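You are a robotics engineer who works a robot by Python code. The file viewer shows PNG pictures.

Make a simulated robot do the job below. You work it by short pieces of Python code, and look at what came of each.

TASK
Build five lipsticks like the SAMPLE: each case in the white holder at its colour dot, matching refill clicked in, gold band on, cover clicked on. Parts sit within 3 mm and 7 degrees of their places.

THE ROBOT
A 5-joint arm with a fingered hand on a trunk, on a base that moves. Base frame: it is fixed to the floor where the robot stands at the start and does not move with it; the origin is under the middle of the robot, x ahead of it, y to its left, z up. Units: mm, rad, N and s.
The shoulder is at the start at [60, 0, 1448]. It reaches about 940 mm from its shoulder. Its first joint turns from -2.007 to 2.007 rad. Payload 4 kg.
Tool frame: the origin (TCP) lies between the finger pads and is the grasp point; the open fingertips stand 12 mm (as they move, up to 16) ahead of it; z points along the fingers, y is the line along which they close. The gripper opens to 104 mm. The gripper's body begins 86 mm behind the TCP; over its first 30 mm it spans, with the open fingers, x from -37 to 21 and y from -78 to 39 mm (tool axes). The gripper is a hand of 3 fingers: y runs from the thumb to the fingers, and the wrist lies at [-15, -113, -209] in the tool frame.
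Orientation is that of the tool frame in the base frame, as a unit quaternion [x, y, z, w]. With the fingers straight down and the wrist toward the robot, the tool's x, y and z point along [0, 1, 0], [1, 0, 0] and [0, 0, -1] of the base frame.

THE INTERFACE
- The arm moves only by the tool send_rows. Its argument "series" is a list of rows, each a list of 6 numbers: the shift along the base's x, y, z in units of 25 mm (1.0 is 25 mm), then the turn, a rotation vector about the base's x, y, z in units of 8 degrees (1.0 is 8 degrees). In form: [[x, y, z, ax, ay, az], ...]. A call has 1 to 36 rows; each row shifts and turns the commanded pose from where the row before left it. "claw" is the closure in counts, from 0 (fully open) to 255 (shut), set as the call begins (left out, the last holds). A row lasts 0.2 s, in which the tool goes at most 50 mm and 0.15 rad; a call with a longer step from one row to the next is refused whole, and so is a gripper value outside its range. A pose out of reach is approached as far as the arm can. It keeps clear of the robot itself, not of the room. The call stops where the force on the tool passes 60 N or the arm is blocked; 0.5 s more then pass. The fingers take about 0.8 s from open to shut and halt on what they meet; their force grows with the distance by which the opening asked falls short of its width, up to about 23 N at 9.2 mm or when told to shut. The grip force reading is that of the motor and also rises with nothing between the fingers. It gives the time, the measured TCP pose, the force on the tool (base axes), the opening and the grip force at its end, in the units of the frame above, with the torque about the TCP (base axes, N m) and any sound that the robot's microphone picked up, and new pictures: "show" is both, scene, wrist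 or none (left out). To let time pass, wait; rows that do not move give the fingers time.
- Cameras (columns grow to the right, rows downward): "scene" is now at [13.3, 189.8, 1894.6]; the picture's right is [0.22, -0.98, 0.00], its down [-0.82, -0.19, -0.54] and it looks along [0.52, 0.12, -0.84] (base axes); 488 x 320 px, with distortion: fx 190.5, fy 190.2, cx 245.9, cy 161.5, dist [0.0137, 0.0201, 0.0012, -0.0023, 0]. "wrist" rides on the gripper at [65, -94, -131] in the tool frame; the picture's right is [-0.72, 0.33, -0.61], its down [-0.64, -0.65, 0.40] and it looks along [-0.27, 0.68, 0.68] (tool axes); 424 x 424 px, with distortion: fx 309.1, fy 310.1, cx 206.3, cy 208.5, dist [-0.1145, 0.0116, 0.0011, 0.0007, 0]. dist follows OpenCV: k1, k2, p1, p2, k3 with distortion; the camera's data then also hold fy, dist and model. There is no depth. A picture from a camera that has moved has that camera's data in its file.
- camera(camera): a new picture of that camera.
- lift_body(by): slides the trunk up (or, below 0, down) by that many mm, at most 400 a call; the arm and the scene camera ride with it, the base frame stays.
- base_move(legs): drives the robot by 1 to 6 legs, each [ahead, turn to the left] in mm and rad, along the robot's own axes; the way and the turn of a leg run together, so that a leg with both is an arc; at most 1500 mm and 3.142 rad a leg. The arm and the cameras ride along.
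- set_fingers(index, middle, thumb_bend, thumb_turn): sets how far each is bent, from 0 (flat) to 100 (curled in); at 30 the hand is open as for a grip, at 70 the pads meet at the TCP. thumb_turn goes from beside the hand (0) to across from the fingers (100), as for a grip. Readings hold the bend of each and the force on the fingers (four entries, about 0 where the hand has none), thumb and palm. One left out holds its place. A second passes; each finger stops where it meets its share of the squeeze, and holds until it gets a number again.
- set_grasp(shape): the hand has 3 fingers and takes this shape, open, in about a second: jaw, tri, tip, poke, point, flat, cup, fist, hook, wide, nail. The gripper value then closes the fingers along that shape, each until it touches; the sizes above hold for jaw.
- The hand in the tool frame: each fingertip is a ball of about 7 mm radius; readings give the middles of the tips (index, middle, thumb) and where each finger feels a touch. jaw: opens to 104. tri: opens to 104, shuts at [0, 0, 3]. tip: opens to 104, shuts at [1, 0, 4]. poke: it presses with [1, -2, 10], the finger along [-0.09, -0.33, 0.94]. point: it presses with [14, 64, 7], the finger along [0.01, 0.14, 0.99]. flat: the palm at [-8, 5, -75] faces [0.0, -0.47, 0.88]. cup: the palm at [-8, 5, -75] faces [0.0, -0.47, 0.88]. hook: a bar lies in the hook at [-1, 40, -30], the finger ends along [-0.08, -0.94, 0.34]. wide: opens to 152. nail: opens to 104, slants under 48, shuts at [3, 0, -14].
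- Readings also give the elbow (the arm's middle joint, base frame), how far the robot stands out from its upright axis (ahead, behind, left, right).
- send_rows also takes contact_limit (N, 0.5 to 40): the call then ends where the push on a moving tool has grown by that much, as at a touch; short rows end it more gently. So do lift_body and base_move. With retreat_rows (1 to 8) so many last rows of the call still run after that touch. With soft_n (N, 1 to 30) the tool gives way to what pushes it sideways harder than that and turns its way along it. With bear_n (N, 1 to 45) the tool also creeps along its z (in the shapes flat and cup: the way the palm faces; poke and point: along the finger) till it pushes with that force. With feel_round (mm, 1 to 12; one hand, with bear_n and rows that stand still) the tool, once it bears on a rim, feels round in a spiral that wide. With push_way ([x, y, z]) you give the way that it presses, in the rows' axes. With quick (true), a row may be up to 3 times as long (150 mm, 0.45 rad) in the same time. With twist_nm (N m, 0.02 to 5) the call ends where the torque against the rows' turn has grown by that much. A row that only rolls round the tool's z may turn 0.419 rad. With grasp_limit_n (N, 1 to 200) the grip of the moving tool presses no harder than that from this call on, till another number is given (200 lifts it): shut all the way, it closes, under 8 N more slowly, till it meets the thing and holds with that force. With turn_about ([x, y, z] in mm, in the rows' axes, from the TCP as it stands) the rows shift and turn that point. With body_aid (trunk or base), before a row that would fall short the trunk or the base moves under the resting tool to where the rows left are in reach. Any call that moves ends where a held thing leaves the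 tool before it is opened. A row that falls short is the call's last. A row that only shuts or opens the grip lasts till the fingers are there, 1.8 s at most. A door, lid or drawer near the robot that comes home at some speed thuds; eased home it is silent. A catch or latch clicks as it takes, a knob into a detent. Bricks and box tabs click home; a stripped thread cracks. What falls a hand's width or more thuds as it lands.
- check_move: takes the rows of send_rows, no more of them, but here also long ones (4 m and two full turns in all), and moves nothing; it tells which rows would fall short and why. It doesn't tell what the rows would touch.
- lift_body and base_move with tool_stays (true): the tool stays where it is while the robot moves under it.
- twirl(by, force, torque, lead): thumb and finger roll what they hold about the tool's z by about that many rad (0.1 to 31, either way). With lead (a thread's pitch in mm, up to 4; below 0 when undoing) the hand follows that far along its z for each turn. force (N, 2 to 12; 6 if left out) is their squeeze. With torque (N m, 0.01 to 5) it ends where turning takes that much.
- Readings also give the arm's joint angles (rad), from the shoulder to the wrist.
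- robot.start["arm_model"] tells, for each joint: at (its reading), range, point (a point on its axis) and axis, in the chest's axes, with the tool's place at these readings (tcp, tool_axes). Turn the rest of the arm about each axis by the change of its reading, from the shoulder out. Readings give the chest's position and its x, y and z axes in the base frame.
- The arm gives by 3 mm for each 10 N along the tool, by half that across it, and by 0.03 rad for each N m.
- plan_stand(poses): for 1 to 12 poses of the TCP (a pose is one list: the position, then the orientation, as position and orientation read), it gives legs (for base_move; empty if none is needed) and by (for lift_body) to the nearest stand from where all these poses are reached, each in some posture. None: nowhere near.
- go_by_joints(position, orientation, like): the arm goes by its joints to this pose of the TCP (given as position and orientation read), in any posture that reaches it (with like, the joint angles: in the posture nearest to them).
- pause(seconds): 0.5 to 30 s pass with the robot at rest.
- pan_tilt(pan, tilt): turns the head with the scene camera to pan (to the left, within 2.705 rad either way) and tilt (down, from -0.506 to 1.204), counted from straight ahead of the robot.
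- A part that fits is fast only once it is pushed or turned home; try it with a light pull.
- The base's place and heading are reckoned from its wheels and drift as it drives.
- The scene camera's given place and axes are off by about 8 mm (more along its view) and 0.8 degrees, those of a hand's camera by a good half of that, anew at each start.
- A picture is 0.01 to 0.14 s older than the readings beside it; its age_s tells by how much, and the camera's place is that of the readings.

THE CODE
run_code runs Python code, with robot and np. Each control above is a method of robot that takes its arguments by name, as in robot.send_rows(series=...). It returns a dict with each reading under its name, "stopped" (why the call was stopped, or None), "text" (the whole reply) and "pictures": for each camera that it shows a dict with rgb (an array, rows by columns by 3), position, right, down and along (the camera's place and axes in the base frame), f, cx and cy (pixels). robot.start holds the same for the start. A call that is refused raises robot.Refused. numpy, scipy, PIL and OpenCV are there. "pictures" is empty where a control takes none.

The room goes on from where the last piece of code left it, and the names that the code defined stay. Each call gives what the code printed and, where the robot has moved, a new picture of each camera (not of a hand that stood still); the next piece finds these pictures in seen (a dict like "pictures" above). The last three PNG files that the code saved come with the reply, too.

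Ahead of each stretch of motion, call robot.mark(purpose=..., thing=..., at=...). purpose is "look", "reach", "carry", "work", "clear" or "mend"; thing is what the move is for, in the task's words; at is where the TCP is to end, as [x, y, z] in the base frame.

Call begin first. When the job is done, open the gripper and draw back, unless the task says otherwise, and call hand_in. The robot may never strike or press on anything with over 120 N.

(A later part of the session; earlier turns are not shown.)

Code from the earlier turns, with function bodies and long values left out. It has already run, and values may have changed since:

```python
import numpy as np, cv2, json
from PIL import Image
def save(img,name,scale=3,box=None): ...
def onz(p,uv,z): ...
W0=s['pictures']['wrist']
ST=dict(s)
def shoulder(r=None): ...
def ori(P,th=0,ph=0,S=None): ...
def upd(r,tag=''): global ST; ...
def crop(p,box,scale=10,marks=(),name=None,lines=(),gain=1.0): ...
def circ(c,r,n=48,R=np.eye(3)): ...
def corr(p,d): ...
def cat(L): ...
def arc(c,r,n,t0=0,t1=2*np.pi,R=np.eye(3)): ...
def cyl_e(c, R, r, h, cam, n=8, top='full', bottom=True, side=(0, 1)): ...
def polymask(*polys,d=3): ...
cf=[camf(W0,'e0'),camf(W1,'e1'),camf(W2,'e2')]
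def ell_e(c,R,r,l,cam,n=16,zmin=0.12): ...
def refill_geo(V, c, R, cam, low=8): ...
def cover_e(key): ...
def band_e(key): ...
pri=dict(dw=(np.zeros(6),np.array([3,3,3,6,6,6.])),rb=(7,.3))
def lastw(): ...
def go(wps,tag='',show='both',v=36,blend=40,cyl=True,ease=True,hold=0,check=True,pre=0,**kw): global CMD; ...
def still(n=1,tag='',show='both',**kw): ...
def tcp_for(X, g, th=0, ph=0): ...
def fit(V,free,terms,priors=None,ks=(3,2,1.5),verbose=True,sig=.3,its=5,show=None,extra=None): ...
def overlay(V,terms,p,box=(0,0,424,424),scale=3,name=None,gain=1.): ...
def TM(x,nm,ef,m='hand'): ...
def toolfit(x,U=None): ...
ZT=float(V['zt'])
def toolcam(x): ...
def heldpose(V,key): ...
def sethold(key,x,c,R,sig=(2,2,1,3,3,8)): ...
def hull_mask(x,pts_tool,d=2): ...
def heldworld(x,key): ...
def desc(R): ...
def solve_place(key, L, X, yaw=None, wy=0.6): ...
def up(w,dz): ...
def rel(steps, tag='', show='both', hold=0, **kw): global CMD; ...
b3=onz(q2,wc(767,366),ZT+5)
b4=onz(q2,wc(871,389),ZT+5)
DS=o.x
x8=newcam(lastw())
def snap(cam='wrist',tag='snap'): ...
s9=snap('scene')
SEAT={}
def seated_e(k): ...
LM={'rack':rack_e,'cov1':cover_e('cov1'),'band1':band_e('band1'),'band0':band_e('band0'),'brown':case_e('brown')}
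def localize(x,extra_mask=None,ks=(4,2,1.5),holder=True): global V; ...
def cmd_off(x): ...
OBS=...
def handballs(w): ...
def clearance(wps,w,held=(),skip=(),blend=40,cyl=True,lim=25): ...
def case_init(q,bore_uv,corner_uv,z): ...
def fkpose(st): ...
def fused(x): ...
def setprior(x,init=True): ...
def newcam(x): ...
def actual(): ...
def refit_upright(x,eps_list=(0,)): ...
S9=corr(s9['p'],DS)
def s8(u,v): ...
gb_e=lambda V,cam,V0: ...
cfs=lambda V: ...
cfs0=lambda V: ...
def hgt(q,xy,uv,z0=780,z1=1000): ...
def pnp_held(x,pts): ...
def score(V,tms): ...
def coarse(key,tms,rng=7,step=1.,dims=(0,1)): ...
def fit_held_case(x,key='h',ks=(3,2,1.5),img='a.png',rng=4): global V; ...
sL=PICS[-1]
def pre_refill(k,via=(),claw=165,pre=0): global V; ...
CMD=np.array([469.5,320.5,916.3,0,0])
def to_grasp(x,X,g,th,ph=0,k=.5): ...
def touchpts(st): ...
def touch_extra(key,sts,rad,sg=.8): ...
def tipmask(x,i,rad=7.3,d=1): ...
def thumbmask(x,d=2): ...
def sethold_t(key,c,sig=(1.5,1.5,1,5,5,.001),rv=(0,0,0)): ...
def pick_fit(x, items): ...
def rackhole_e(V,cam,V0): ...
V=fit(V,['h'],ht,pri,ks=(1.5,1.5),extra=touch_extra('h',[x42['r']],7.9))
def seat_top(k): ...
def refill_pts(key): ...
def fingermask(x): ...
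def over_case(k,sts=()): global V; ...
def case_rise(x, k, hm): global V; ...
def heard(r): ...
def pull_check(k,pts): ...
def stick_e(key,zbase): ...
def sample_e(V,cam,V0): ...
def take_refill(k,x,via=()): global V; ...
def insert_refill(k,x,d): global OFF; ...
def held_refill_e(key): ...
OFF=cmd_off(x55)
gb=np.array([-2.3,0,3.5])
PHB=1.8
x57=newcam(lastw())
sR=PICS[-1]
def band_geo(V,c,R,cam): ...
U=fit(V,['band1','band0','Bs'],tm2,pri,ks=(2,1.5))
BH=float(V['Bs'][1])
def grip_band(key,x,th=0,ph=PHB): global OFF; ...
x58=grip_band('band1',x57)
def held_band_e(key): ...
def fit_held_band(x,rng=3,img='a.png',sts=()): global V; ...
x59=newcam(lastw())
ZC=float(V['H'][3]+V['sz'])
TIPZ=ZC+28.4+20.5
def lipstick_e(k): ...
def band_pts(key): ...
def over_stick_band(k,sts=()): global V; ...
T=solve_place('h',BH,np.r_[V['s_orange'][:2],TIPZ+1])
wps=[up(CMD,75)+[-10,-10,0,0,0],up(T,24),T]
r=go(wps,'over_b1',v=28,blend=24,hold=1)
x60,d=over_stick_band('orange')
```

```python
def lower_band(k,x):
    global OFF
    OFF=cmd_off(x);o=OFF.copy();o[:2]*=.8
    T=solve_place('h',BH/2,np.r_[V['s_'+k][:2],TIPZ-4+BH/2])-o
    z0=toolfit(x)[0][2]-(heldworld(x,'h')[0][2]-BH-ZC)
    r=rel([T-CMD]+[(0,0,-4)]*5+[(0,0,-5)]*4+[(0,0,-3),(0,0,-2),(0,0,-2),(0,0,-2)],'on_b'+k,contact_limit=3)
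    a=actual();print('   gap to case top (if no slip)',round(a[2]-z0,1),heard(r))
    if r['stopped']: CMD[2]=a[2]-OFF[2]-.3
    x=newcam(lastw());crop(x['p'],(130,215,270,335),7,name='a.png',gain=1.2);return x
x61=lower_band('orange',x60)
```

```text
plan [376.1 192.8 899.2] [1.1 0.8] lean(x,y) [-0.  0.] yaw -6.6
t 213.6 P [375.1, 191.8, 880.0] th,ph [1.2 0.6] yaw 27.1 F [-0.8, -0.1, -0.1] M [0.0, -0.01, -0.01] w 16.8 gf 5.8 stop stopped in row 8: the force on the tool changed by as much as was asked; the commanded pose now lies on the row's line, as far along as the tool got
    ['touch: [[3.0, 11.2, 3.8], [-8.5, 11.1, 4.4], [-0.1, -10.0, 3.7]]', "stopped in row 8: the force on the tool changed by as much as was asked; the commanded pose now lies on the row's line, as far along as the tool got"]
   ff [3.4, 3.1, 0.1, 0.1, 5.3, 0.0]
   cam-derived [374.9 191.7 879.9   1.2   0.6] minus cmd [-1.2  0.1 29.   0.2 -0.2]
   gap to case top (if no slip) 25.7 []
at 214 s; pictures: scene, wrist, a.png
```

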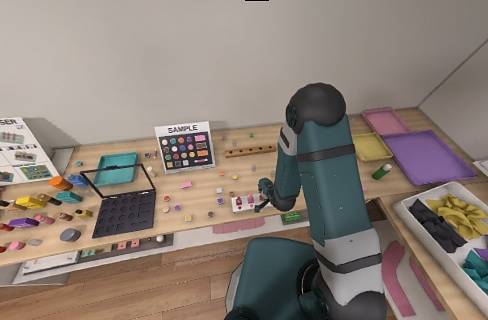

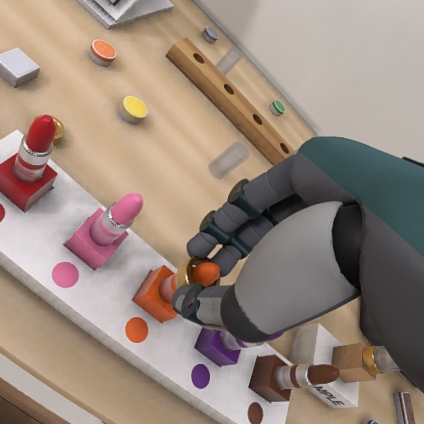

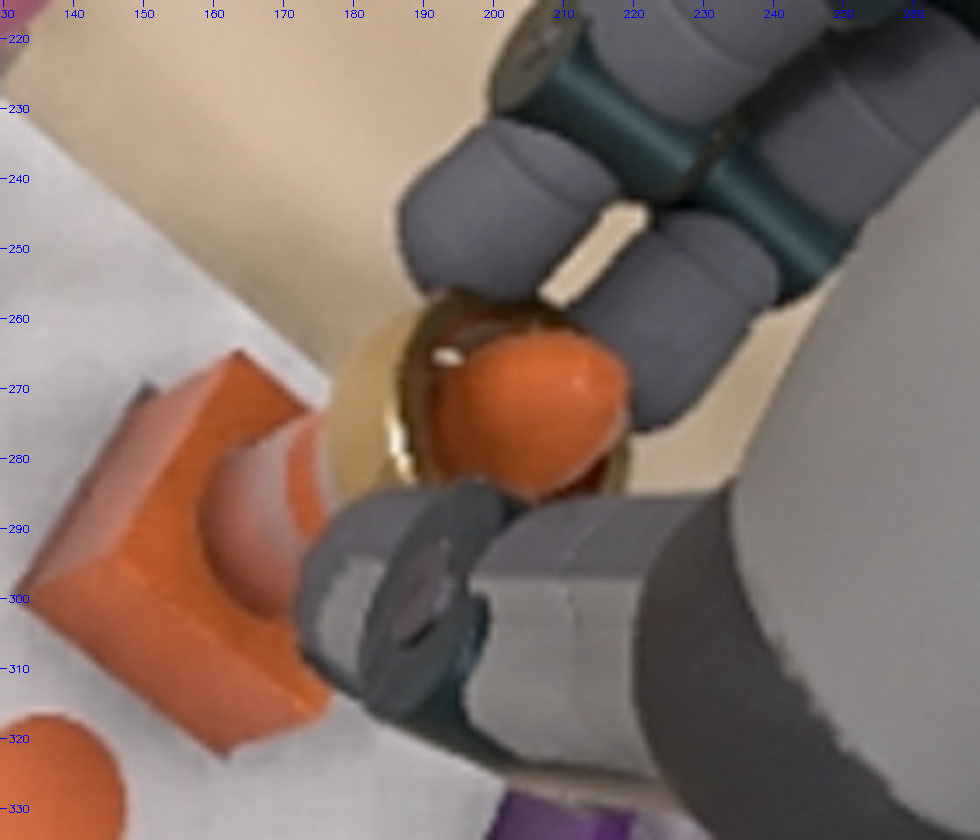

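```python
x61,d=over_stick_band('orange')
P,R=toolfit(x61);V['hb']=np.r_[R.T@(np.r_[V['s_orange'][:2],ZC+28.4]-P)]
def bullet_tool_e(V,cam,V0):
    rs,z1,z2,rb,lb,zb=V['Rs'];Ru=R.T;return ell_e(V['hb']+Ru[:,2]*zb,Ru,rb,lb,cam,24)
tmb=[('bul',x61['p'],toolcam(x61),bullet_tool_e,thumbmask(x61,1))];pr={'hb':(V['hb'].copy(),np.array([2,2,.2]))}
U=fit(V,['hb'],tmb,pr,ks=(2.5,1.5));print('bullet world',P+R@U['hb'],'band bottom',heldworld(x61,'h')[0]-heldworld(x61,'h')[1][:,2]*BH)
```

```text
h [-3.96  1.24  5.4   3.61  1.74  0.  ] +- [0.24 0.37 0.51 0.89 0.82 0.  ]
held:25/0.22
   held top [377.8 188.9 874.5] lean(x,y) [ 5.4 -0.5] yaw -6.8
e68 [-0.3   0.77  0.27  1.86 -0.41 -0.12] +- [0.14 0.11 0.07 0.36 0.52 0.36]
H@68:91/0.06 rack@68:55/0.06 cov1@68:26/0.10 band0@68:5/0.06
   tool fit [375.1 192.2 879.6] minus cmd [-1.   0.6 -0.7]
s_orange [377.91 190.22  23.13] +- [0.08 0.04 0.26]
stick@68:41/0.11
   band-axis [-0.3  -0.77 25.08] lean(x,y) [ 5.4 -0.5] yaw -6.8
hb [-3.24  0.99 11.14] +- [0.14 0.18 0.2 ]
bul:23/0.40
bullet world [377.49345191 190.05961063 868.38637131] band bottom [377.18305101 189.48638668 865.04082748]
at 214 s; pictures: a.png
```

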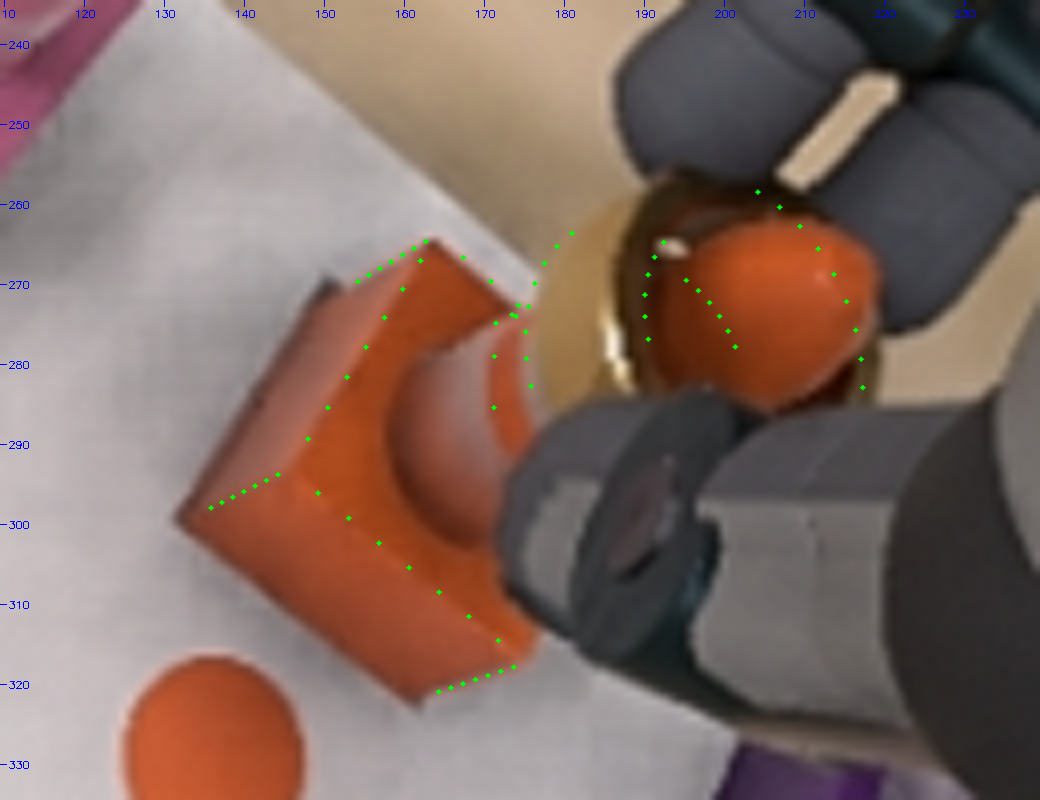

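```python
r=rel([(.7,.5,-1)]+[(0,0,-3)]*9+[(0,0,-2)],'on_b_orange2',contact_limit=4)
a=actual()
if r['stopped']: CMD[2]=a[2]-OFF[2]-.3
x62=newcam(lastw());crop(x62['p'],(130,215,270,335),7,name='a.png',gain=1.2);print(r['fingertips'])
```

```text
t 216.6 P [377.4, 193.3, 850.8] th,ph [1.4 0.5] yaw 27.2 F [-1.1, -0.6, 2.4] M [-0.03, -0.01, -0.02] w 18.0 gf 5.9 stop stopped in row 11: the force on the tool changed by as much as was asked; the commanded pose now lies on the row's line, as far along as the tool got
    ['touch: [[2.5, 11.1, 2.9], [-7.8, 11.1, 4.4], [-0.1, -11.2, 2.8]]', "stopped in row 11: the force on the tool changed by as much as was asked; the commanded pose now lies on the row's line, as far along as the tool got"]
   ff [4.2, 3.1, 0.1, 0.0, 5.7, 0.1]
   cam-derived [376.3 193.2 850.9   1.3   0.6] minus cmd [-0.5  1.   0.6  0.3 -0.3]
[[5.9, 15.1, 3.2], [-10.7, 15.2, 4.0], [-0.3, -16.2, 3.4]]
at 217 s; pictures: scene, wrist, a.png
```

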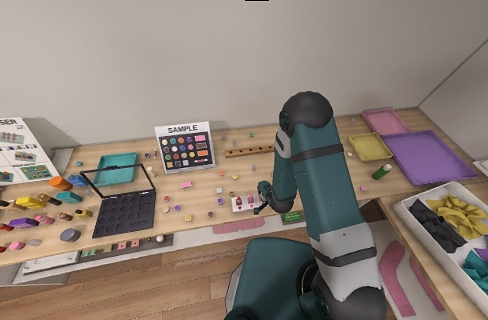

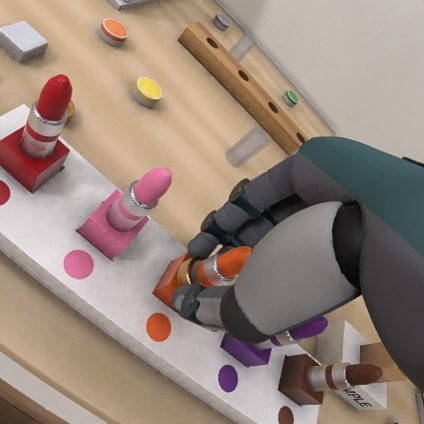

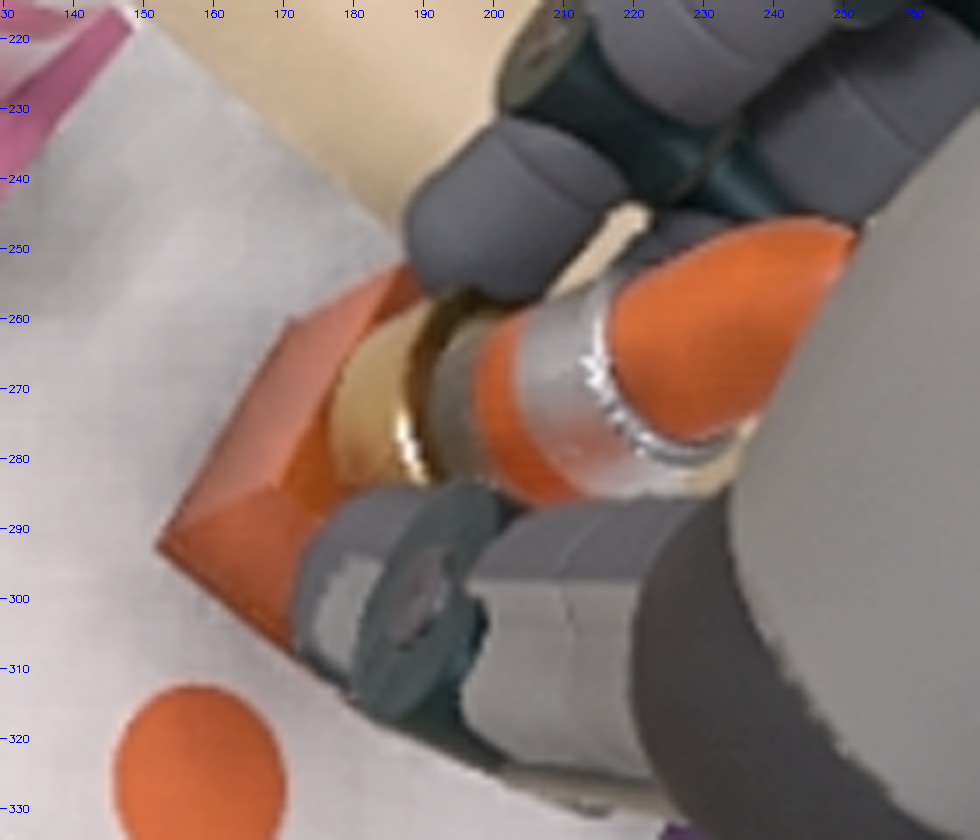

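```python
SEAT['orange']=2
SL=corr(sL['p'],DS);SR=corr(sR['p'],DS)
def cyl_free(key): return lambda V,cam,V0: cyl_e([*V[key][:2],ZT+V[key][3]],np.eye(3),V[key][2],V[key][3],cam,8,top='far')
lid8=polymask([(30,106),(72,14),(80,18),(35,108)],d=2);lid0=polymask([(113,125),(166,79),(170,82),(117,127)],d=2)
V['cA']=np.array([200,984,11,42.]);V['cB']=np.array([-25,1043,13,32.])
tmA=[('x8',x8['p'],x8['cf'],cyl_free('cA'),lid8),('w0',W0,cf[0],cyl_free('cA'),lid0),('s9',s9['p'],lambda V:S9,cyl_free('cA'),None),('sL',sL['p'],lambda V:SL,cyl_free('cA'),None)]
U=fit(V,['cA'],tmA[:1],pri,ks=(2,1.5,1.2));U1=fit(U,['cA'],tmA[:2],pri,ks=(2,1.5,1.2))
tmB=[('w0',W0,cf[0],cyl_free('cB'),None),('s9',s9['p'],lambda V:S9,cyl_free('cB'),None)]
U2=fit(V,['cB'],tmB,pri,ks=(2,1.5,1.2))
Image.fromarray(np.hstack([overlay(U,tmA,x8['p'],(15,50,60,100),12),overlay(U1,tmA,W0,(95,90,140,140),12),overlay(U2,tmB,W0,(15,30,60,80),12)])).save('a.png')
YAW=np.radians(V['H'][2]);NV=np.array([np.cos(YAW),np.sin(YAW)]);TV=np.array([-np.sin(YAW),np.cos(YAW)])
nt=lambda X:np.array([np.array(X[:2])@NV,np.array(X[:2])@TV]).round(0)
xy=lambda n,t:NV*n+TV*t
print('corner',nt(onz(SR,(184,191.2),800)),'side end',nt(onz(SR,(322.5,191.5),800)),'front edge',nt(onz(SL,(285,262),800)),nt(onz(SL,(197,128.5),800)),'wall',nt(onz(SR,(128,128),800)))
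for k in('band0','cov1','cov2','cov3','cov4'): print(k,nt(V[k]))
print('b3',nt(b3),'b4',nt(b4),'cA',nt(U['cA']))
crop(W0,(130,10,210,100),12,name='b.png')
```

```text
cA [201.59 981.92  10.51  41.69] +- [2.3  1.56 2.39 2.47]
x8:14/0.15
cA [200.42 980.27   8.94  42.75] +- [0.22 0.45 0.22 0.36]
x8:17/0.27 w0:21/0.10
cB [ -26.36 1045.74   13.58   31.11] +- [0.18 0.64 0.18 0.46]
w0:22/0.20 s9:23/0.19
corner [ 350. -559.] side end [-447. -563.] front edge [338. 354.] [ 347. 1393.] wall [  919. -1160.]
band0 [481. 157.]
cov1 [598.  24.]
cov2 [548. -66.]
cov3 [781. 103.]
cov4 [ 840. -654.]
b3 [ 802. -267.] b4 [ 869. -369.] cA [587. 813.]
at 217 s; pictures: a.png, b.png
```

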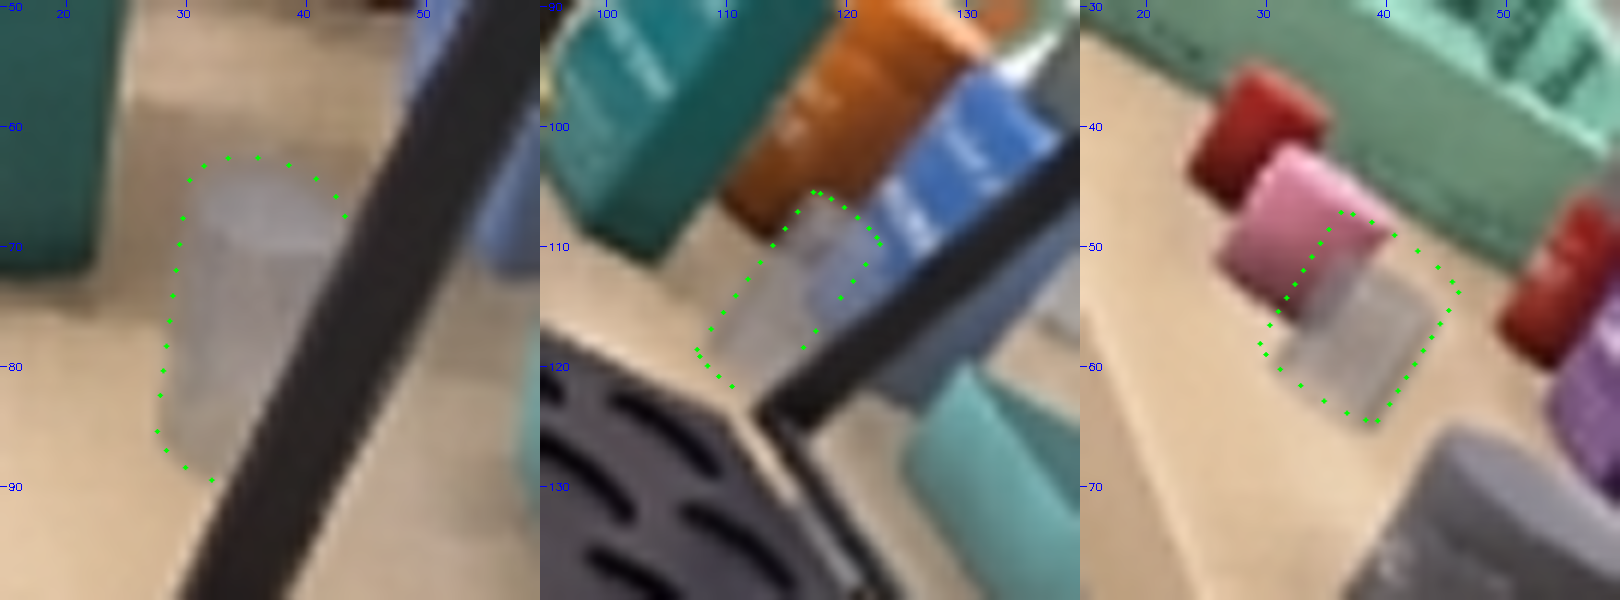

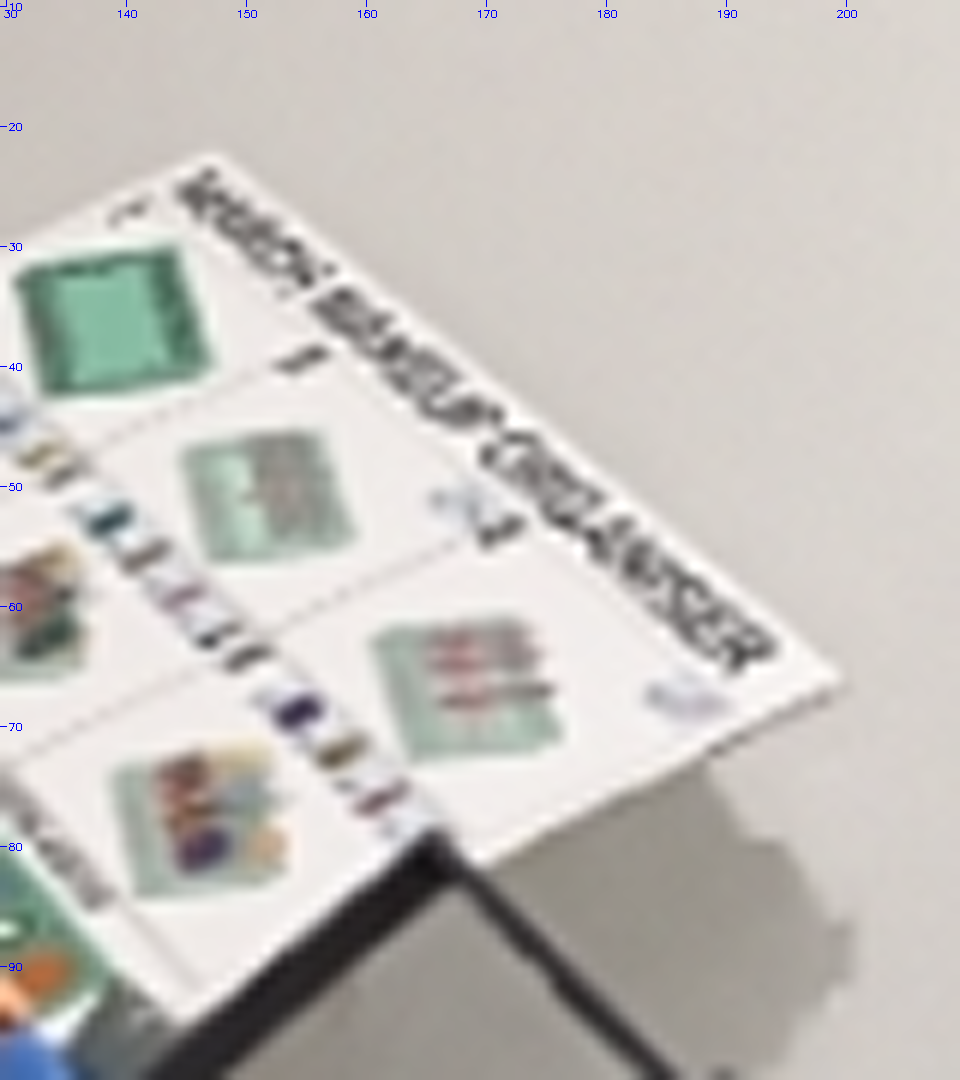

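```python
x=snap('wrist'); s=snap('scene')
print(type(x), x.keys() if isinstance(x,dict) else x)
print(type(s), s.keys() if isinstance(s,dict) else s)
print(CMD, actual(), OFF)
print({k:(np.round(v,2) if not isinstance(v,dict) else '..') for k,v in V.items()})
print(OBS); print(LM); print(DS)
print(ST['text'] if 'text' in ST else ST)
```

```text
<class 'dict'> dict_keys(['cam', 'p', 'r', 'tag'])
<class 'dict'> dict_keys(['cam', 'p', 'r', 'tag'])
[376.83502245 192.1678883  851.2777787    1.03968604   0.8246802 ] [376.31408584 193.17332548 850.90985214   1.29695507   0.55715932] [-0.03952958  1.35580096 -0.66792656  0.06723893 -0.06944982]
{'dw': array([-0.75, -1.23,  2.74,  0.06,  3.34,  1.49]), 'e0': array([ 0.24,  0.59,  0.18,  0.13,  0.31, -1.89]), 'e1': array([-0.6 ,  0.05, -0.3 ,  2.41,  1.69,  0.56]), 'e2': array([-0.4 , -0.39, -1.  ,  0.44,  0.82,  2.55]), 'zt': np.float64(800.06), 'H': array([378.46, 190.58,  24.21, 821.52]), 'Hs': array([ 26.64,  55.8 ,  26.81,   7.89,  -5.97,  67.74, 288.74]), 'Cs': array([24.6 , 31.39,  8.23]), 'orange': array([468.24, 227.95,  24.62]), 'brown': array([516.58, 401.72,  25.71]), 'rb': array([7.29, 7.  ]), 'pink': array([341.47, 679.6 ,  51.25]), 'purple': array([ 555.89, -244.37,  -12.31]), 'r_orange': array([601.3 , 413.62]), 'r_red': array([624.1 , 362.71]), 'r_purple': array([647.1 , 311.92]), 'r_brown': array([670.02, 260.9 ]), 'r_pink': array([693.46, 208.86]), 'Rz': np.float64(51.53), 'Rs': array([ 7.89,  9.  , 13.74,  6.25, 14.47,  5.99]), 'cov1': array([535.88, 267.19]), 'cov2': array([526.46, 164.85]), 'cov3': array([669.9 , 413.77]), 'Vs': array([10.86, 41.96]), 'band0': array([373.78, 340.67]), 'band1': array([490.75, 306.93]), 'band3': array([829.4,  86.4]), 'band4': array([930.8,  22.1]), 'Bs': array([11.94,  9.11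,  8.6 ]), 'rack': array([647.33, 311.84,  24.18,  40.21, 289.21,  21.19]), 'red': array([ 652.89, -252.82,  -45.93]), 'e3': array([ 0.81, -0.74,  0.46, -3.74, -3.05,  0.51]), 'e4': array([-0.42, -0.15, -0.61, -0.16,  1.15,  1.05]), 'h': array([-3.96,  1.24,  5.4 ,  3.61,  1.74,  0.  ]), 'e5': array([ 0.23,  0.12,  1.55,  1.14,  0.17, -0.52]), 'e6': array([ 0.3 , -0.7 ,  0.12,  0.05, -0.24,  1.42]), 'e7': array([ 0.02,  0.43, -0.29, -0.86, -0.33, -0.79]), 'e8': array([ 0.46, -0.22, -0.48,  0.48, -0.44, -1.38]), 'e9': array([-0.37,  0.66,  0.4 , -0.69, -0.27, -0.71]), 'e10': array([-0.04, -0.83, -0.47, -0.15,  0.28,  0.16]), 'e11': array([ 0.03,  0.03,  0.02,  0.29, -0.66,  0.17]), 'sz': np.float64(18.42), 's_orange': array([377.91, 190.22,  23.13]), 'e12': array([-0.25,  0.13,  0.15,  0.57,  0.72, -0.04]), 'e13': array([ 0.27,  0.3 ,  0.79, -0.16,  1.3 , -1.35]), 's_pink': array([355.97, 241.56,  24.57]), 'e14': array([-0.18, -0.65,  0.73, -0.81, -0.38,  0.02]), 'e15': array([-0.01, -0.26, -0.58,  0.29, -0.53, -1.4 ]), 'e16': array([ 0.29,  0.13, -0.37, -0.78,  1.68, -0.45]), 'e17': array([-0.42,  0.07,  0.07,  0.47, -0.03,  0.23]), 's_purple': array([401.44, 139.17,  23.62]), 'e18': array([-0.45, -0.63,  0.08,  1.22,  2.14, -0.55]), 'e19': array([-0.2 ,  0.07, -0.47,  3.68,  0.8 ,  0.14]), 'e20': array([-0.26, -0.05, -0.67,  1.1 , -0.66, -0.17]), 'e21': array([-0.07,  0.13, -0.9 ,  1.26, -0.52,  0.38]), 'e22': array([ 0.96, -1.14, -0.07,  1.57,  1.39, -0.63]), 'e23': array([ 1.01,  0.96, -0.88,  0.37,  0.33,  0.13]), 'e24': array([-0.43,  0.39,  0.68,  0.31, -0.29, -0.09]), 'e25': array([ 0.25,  0.52,  0.01,  0.41, -0.51, -0.13]), 'e26': array([-1.03, -0.23, -0.17,  0.27,  2.47,  1.33]), 'e27': array([-0.57, -0.24, -0.19,  1.67,  1.27,  0.03]), 's_brown': array([424.33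,  89.33,  23.13]), 'gb': array([ 663.59, -364.22,   18.91]), 'e28': array([ 0.04, -0.26,  0.68,  0.64, -0.99,  0.14]), 'e29': array([-0.7 , -0.55, -0.56, -0.36,  0.5 ,  0.19]), 'e30': array([ 0.42, -0.5 ,  0.48, -0.17, -0.57, -0.06]), 'e31': array([ 0.4 ,  0.52,  0.03, -0.27, -0.23,  1.16]), 'cov4': array([1034., -252.]), 'e32': array([ 0.18, -0.54,  0.99,  1.01, -0.14,  0.34]), 'e33': array([ 0.  , -0.14,  0.05, -0.91, -0.66, -0.36]), 'e34': array([ 0.32,  0.63, -0.44, -1.15,  0.1 , -0.92]), 'e35': array([ 0.01, -0.21,  0.1 , -0.6 , -0.38, -1.43]), 'e36': array([ 0.3 , -0.31,  0.73,  1.76, -0.42, -0.85]), 'e37': array([-0.37, -0.14,  0.08,  1.72,  0.08, -0.08]), 's_red': array([331.33, 292.74,  24.07]), 'e38': array([ 0.4 ,  0.1 ,  0.52, -0.86,  1.23,  0.16]), 'e39': array([ 0.93,  0.21,  0.58, -0.45,  0.85, -0.32]), 'e40': array([-0.72, -0.49, -0.9 ,  2.01,  0.83,  0.81]), 'e41': array([ 0.14,  1.14, -0.13,  0.05,  0.84, -0.47]), 'e42': array([-0.4 , -0.11, -0.53,  0.85,  0.36, -1.07]), 'Rl': np.float64(46.0), 'rh': array([624.44, 362.66,   9.06,  15.66]), 'e43': array([-1.19,  0.63, -0.34,  1.75,  1.45, -1.12]), 'e44': array([-0.12,  0.77, -0.76, -0.02, -0.22, -0.57]), 'e45': array([-1.08,  0.68, -0.32,  2.13,  0.16,  0.16]), 'e46': array([-0.4 ,  0.68,  1.17,  1.18,  2.34, -1.42]), 'e47': array([ 0.52,  0.03, -1.09, -0.97,  0.11,  0.73]), 'e48': array([-0.1 , -0.67, -0.04,  1.01,  0.85, -0.01]), 'e49': array([-1.21, -1.47, -0.59,  1.11,  1.65,  1.44]), 'e50': array([-1.29, -0.35,  0.08, -0.58,  1.58, -0.94]), 'st': array([331.33, 292.74,  28.  ]), 'sm': array([511. ,  35. ,  24.2, 859.4]), 'smb': np.float64(28.0), 'e51': array([ 0.66, -1.07, -0.25,  0.57, -0.97, -0.34]), 'e52': array([-0.08, -0.82, -0.18,  1.08,  0.26,  1.06]), 'e53': array([ 0.51, -0.42,  0.07, -0.59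,  1.14, -0.92]), 'e54': array([-1.49,  0.5 , -0.23,  1.98,  1.28,  0.69]), 'e55': array([-0.73,  0.11, -2.22,  1.33, -1.44,  0.83]), 'e56': array([-1.02,  0.32, -1.03,  2.03,  1.14, -2.26]), 'e57': array([-0.44, -0.87,  0.59,  1.18,  1.21,  0.47]), 'e58': array([-1.39,  0.28,  0.34,  0.42,  0.39, -0.61]), 'e59': array([ 1.39,  0.98, -3.26,  0.01,  0.28,  0.16]), 'e60': array([ 0.01, -0.16,  0.65,  0.48,  2.67,  0.22]), 'e61': array([-0.9 ,  1.73,  0.4 ,  5.09, -1.46, -7.07]), 'e62': array([-0.4 ,  0.08, -0.03,  0.91,  1.52,  0.6 ]), 'e63': array([-0.67,  1.16,  1.18,  1.95, -0.46, -1.48]), 'e64': array([-0.32, -0.42, -0.9 ,  1.04,  0.54,  0.22]), 'e65': array([-0.05,  0.91,  0.11, -1.06, -1.06, -0.38]), 'e66': array([ 0.56,  1.  , -0.38, -1.47, -0.88,  0.72]), 'e67': array([-0.31, -0.51, -0.83,  2.53, -0.2 ,  0.27]), 'e68': array([-0.3 ,  0.77,  0.27,  1.86, -0.41, -0.12]), 'hb': array([-3.29,  1.43, 11.18]), 'e69': array([ 0.34,  0.51, -0.36, -0.8 , -0.94,  0.86]), 'cA': array([200., 984.,  11.,  42.]), 'cB': array([ -25., 1043.,   13.,   32.])}
{'sample': (508, 36, 12, 914), 'sampleblock': (505, 38, 42, 828), 'green': (663.6, -364.2, 19, 881), 'cov1': (536, 267, 11, 842), 'cov2': (526, 165, 11, 842), 'cov3': (670, 414, 11, 842), 'cream': (373, 757, 10, 866), 'farcov': (1034, -252, 11, 842), 'greencap': (663.6, -364.2, 14, 909)}
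{'rack': <function rack_e at 0x7febd74a2e80>, 'cov1': <function cover_e.<locals>.<lambda> at 0x7febd751e840>, 'band0': <function band_e.<locals>.<lambda> at 0x7febd751dc60>}
[ 7.74548938  1.16716081 11.08705199  5.4947878   8.14567851 -9.87086289]
clock: 216.6
position: [377.4, 193.3, 850.8]
orientation: [0.521, 0.853, 0.01, -0.008]
ft_force: [-1.1, -0.6, 2.4]
moment: [-0.03, -0.01, -0.02]
gripper_width: 18.0
finger_force: 5.9
shape: jaw
bend: [65.0, 64.0, 63.0, 100.0]
finger forces: [4.2, 3.1, 0.1, 0.0, 5.7, 0.1]
fingertips: [[5.9, 15.1, 3.2], [-10.7, 15.2, 4.0], [-0.3, -16.2, 3.4]]
touch: [[2.5, 11.1, 2.9], [-7.8, 11.1, 4.4], [-0.1, -11.2, 2.8]]
joint angles: [-0.503, 0.953, 0.0, 2.416, 0.0, -0.883, 0.037]
elbow: [320.7, 143.3, 1412.1]
joints allow a turn about the tool's z of: [0.0, 0.0]
trunk travel left (down, up): [-759.0, 231.0]
robot x, y, heading: [-0.1, -0.6, -0.002]
stands out: [435.0, 286.0, 326.0, 326.0]
chest position: [-1.3, -0.5, 1246.5]
chest axes: [[1.0, 0.0, 0.0001], [0.0, 1.0, -0.0001], [-0.0001, 0.0001, 1.0]]
head pan, tilt: [0.25, 1.002]
stopped in row 11: the force on the tool changed by as much as was asked; the commanded pose now lies on the row's line, as far along as the tool got
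at 217 s; pictures: none, as the robot has not moved
```

```python
save(x['p']['rgb'],'a.png',2); save(s['p']['rgb'],'b.png',3)
import dis
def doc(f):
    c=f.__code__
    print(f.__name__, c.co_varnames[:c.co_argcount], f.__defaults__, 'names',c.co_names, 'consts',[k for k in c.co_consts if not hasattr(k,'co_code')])
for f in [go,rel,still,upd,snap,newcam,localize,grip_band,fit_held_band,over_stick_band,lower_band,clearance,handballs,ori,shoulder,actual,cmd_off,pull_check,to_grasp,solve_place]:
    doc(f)
```

```text
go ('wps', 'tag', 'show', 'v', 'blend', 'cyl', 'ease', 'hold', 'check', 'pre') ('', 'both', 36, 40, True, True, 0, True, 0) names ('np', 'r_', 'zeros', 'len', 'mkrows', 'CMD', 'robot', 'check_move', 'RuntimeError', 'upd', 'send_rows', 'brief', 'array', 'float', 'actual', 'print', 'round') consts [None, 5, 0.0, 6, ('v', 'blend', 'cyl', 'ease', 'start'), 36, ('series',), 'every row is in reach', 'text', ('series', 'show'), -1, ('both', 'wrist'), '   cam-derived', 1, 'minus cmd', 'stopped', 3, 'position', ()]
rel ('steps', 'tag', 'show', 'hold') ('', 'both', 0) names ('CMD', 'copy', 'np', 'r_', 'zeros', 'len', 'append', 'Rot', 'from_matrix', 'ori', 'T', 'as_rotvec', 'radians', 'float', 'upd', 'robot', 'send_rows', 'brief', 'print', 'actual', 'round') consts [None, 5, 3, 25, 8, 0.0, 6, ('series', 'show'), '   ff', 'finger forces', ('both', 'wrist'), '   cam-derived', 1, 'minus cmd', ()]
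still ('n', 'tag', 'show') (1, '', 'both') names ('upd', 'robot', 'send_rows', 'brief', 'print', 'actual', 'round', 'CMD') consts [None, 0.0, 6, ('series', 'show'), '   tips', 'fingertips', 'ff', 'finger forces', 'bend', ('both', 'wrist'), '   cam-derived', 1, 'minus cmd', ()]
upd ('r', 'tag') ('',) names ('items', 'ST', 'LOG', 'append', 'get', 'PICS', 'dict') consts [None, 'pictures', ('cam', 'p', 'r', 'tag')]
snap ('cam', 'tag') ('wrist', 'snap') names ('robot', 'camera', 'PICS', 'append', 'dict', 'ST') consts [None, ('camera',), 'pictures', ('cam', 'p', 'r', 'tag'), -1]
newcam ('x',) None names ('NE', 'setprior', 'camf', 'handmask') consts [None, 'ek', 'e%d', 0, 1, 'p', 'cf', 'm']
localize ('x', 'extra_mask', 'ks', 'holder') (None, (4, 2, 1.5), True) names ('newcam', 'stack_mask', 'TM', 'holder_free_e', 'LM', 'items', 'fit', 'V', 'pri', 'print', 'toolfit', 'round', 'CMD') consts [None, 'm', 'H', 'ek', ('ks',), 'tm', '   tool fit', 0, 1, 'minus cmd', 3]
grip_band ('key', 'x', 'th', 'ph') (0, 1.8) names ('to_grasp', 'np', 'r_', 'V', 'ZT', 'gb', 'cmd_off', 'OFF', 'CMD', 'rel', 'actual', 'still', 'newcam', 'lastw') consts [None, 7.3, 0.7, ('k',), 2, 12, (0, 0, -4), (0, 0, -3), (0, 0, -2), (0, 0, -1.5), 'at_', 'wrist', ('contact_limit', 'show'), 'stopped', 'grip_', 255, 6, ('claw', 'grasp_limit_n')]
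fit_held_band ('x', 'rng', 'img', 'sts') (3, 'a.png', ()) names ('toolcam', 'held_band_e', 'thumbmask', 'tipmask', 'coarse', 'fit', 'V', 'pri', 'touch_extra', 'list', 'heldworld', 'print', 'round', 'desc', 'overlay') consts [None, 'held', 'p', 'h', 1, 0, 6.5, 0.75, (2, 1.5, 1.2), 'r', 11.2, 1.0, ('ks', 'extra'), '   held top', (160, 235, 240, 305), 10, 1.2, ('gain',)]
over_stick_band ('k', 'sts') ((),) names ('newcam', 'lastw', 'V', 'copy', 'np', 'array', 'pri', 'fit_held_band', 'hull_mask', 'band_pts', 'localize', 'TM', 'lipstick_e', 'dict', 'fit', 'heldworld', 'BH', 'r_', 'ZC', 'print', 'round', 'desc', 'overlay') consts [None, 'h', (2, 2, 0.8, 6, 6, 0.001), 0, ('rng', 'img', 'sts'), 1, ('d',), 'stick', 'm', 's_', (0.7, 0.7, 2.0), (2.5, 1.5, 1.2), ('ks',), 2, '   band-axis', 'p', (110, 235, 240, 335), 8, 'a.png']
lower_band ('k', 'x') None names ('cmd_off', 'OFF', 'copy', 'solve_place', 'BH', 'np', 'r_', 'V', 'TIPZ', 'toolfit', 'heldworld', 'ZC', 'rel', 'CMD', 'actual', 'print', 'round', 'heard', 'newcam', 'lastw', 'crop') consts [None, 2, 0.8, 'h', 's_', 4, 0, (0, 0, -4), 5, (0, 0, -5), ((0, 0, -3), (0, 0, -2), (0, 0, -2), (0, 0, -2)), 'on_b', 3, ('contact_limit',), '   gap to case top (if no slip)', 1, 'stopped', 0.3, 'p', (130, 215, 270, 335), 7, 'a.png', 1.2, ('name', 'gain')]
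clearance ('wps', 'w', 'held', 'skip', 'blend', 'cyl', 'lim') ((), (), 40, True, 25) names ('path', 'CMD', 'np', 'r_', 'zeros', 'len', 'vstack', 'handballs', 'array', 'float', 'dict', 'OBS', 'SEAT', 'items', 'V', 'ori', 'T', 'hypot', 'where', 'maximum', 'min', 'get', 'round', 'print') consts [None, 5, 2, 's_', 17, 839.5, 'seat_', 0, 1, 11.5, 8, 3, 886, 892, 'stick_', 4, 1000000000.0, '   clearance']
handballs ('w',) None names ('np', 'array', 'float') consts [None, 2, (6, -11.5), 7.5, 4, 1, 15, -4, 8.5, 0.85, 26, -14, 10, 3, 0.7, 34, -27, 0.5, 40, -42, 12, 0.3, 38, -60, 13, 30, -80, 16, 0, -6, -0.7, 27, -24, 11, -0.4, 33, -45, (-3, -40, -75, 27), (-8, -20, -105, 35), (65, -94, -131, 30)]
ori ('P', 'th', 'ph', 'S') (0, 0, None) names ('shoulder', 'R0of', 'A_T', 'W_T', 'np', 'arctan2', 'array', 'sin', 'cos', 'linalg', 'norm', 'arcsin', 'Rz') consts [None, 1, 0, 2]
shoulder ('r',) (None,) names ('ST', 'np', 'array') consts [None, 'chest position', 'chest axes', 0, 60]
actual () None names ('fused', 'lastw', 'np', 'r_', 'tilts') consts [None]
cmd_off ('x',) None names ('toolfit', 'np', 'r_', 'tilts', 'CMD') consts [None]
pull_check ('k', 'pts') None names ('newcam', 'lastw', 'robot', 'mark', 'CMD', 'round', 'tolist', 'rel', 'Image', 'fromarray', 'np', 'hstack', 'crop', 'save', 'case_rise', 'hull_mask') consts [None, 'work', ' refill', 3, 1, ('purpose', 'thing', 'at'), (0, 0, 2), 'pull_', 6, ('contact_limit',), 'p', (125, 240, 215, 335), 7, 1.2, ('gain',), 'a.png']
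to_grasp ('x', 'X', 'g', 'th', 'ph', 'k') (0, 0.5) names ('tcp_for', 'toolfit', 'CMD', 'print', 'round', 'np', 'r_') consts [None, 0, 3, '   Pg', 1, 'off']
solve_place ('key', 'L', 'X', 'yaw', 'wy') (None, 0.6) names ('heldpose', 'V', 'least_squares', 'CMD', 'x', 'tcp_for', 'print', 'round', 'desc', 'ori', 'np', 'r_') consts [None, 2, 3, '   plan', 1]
at 217 s; pictures: a.png, b.png
```

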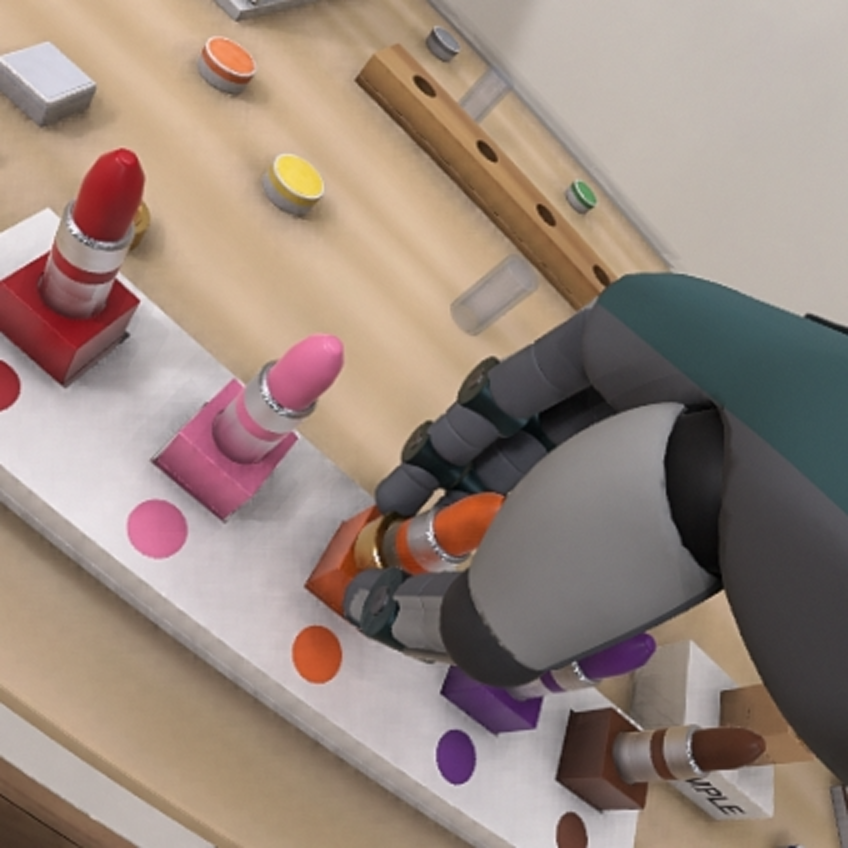

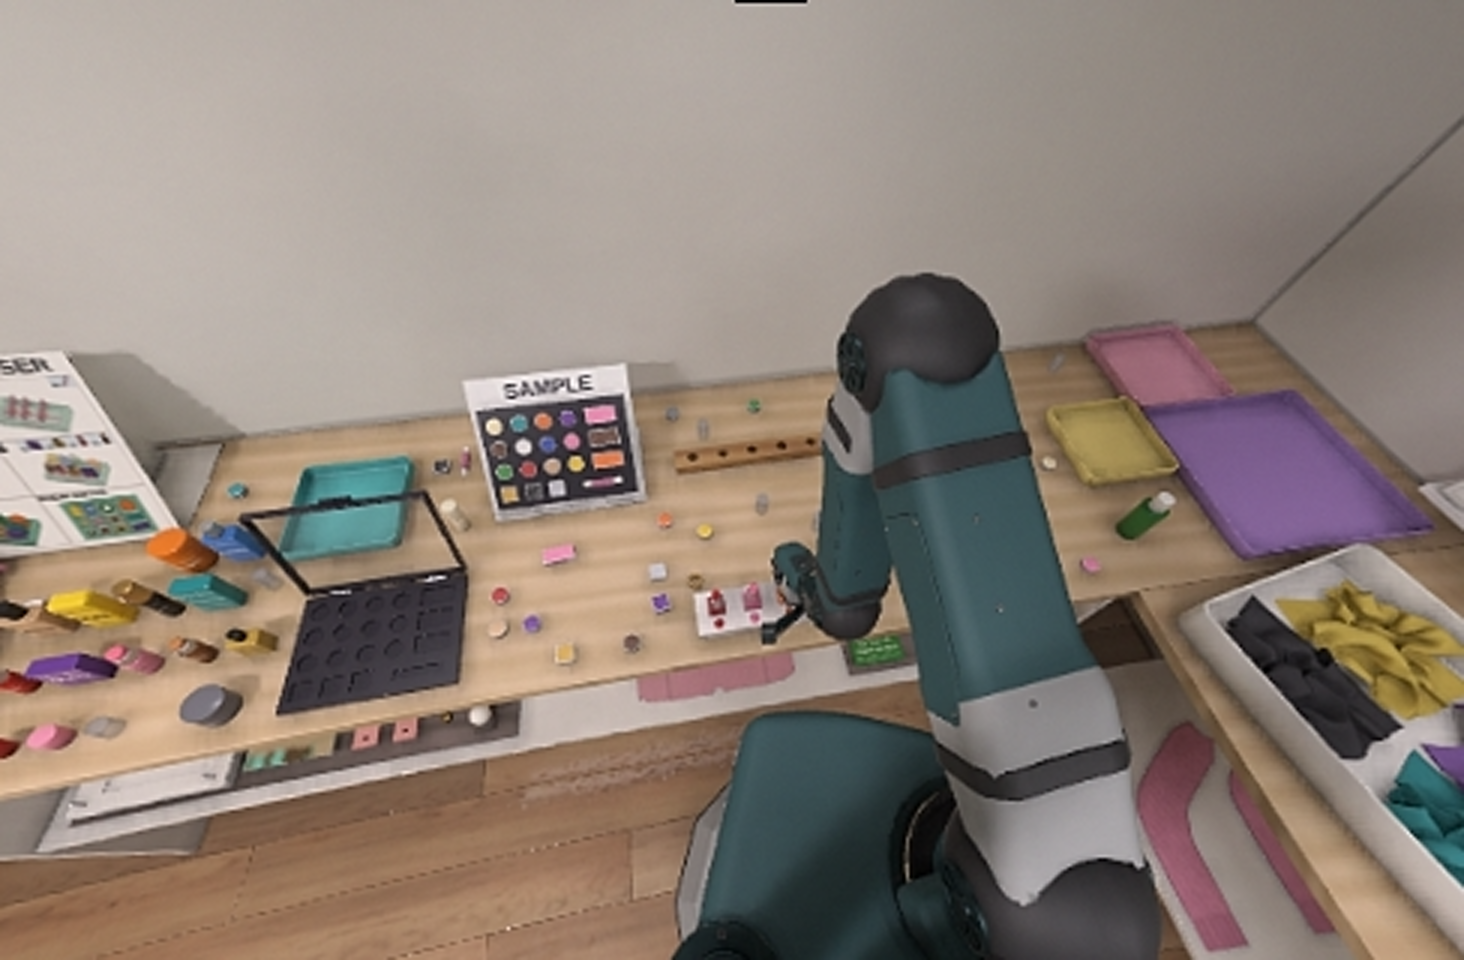

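```python
import sys; print(sys.version)
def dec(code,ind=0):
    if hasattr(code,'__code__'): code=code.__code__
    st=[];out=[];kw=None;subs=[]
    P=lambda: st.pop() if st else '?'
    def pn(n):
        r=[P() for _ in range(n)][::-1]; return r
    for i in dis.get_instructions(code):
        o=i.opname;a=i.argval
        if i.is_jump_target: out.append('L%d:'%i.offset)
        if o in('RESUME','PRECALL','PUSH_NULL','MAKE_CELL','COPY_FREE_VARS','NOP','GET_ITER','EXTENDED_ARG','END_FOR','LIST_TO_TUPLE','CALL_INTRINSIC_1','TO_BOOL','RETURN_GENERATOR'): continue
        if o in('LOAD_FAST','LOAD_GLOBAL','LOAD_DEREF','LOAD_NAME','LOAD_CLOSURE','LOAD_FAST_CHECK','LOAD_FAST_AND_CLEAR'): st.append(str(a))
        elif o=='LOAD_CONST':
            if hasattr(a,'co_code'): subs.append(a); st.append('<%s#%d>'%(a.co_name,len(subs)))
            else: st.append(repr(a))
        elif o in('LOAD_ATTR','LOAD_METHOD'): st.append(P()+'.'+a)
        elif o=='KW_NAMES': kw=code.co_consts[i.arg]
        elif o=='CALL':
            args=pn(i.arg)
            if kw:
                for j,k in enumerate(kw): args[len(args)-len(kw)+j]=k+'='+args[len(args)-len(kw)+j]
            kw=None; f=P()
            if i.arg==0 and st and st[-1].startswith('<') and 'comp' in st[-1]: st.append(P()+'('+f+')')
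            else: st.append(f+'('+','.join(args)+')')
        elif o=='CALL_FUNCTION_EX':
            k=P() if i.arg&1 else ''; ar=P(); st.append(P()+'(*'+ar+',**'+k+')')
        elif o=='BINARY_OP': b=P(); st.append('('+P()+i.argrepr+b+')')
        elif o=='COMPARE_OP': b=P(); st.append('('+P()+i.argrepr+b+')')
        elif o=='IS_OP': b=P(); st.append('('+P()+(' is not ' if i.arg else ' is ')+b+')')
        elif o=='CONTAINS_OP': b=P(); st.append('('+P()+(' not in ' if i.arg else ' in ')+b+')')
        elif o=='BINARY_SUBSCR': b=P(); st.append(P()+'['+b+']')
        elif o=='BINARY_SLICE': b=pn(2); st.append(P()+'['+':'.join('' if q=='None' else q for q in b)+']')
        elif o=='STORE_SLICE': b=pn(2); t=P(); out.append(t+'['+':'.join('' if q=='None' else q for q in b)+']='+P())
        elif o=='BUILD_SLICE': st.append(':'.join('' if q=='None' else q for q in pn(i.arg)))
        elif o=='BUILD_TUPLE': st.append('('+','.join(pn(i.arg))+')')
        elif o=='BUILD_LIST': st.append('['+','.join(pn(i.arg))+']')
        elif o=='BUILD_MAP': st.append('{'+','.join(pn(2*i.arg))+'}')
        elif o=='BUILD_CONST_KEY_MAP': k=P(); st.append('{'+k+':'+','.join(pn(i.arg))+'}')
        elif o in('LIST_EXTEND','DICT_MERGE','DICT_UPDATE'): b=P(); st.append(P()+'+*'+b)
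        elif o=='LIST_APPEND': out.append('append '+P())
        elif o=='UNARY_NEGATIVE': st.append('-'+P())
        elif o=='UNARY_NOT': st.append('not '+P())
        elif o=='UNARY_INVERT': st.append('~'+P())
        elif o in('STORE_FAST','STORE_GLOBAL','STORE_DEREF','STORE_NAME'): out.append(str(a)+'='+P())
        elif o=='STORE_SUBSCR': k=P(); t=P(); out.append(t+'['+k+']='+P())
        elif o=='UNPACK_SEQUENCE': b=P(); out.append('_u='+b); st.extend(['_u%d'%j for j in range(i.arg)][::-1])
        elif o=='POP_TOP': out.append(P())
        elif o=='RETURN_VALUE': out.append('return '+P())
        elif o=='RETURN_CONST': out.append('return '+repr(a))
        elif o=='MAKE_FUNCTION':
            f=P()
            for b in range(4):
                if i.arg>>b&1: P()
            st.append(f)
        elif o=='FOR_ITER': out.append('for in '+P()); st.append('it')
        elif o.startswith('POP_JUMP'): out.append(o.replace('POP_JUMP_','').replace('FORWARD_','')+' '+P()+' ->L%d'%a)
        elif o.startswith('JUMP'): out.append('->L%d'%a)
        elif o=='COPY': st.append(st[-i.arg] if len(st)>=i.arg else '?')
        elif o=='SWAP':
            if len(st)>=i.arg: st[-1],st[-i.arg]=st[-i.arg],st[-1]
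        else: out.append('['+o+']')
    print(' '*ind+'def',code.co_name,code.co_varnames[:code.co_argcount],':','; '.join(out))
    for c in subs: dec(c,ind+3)
for f in [cyl_e,cover_e,band_e,band_geo,held_band_e,sethold,sethold_t,heldpose,heldworld,solve_place,fit_held_band,over_stick_band,lower_band,grip_band,to_grasp,tcp_for,TM,newcam,setprior,toolfit,toolcam,localize,band_pts,touch_extra,fused,lipstick_e,stick_e]: dec(f)
```

```text
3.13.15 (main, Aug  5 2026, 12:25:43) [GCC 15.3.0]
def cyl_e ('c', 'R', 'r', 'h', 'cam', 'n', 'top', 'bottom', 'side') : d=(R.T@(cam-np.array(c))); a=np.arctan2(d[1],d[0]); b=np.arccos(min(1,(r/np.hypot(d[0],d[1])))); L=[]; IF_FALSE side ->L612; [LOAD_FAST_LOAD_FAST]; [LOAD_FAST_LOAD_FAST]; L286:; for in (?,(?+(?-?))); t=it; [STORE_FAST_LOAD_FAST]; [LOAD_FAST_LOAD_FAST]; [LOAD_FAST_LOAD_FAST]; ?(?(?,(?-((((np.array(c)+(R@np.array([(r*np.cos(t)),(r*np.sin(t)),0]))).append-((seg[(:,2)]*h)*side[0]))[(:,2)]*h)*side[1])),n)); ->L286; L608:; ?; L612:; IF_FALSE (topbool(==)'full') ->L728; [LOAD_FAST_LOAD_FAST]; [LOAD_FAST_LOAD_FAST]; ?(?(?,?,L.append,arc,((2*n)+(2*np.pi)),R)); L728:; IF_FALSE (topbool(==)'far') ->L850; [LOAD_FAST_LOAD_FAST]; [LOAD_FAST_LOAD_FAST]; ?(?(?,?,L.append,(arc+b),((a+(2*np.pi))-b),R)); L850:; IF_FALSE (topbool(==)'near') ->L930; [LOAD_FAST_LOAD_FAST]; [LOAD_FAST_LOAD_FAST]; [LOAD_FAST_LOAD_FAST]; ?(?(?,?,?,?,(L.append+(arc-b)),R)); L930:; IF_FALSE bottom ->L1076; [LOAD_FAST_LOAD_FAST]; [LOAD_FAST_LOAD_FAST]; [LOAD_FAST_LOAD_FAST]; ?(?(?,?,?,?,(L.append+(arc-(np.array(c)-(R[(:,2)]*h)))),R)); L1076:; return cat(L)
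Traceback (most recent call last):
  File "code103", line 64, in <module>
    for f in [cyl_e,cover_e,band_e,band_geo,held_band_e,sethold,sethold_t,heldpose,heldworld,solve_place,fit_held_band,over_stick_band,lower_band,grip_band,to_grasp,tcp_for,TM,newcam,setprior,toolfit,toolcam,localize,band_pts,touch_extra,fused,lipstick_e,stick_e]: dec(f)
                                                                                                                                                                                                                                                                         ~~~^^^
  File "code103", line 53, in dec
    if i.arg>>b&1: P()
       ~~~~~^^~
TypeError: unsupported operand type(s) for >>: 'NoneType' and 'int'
at 217 s; pictures: none, as the robot has not moved
```

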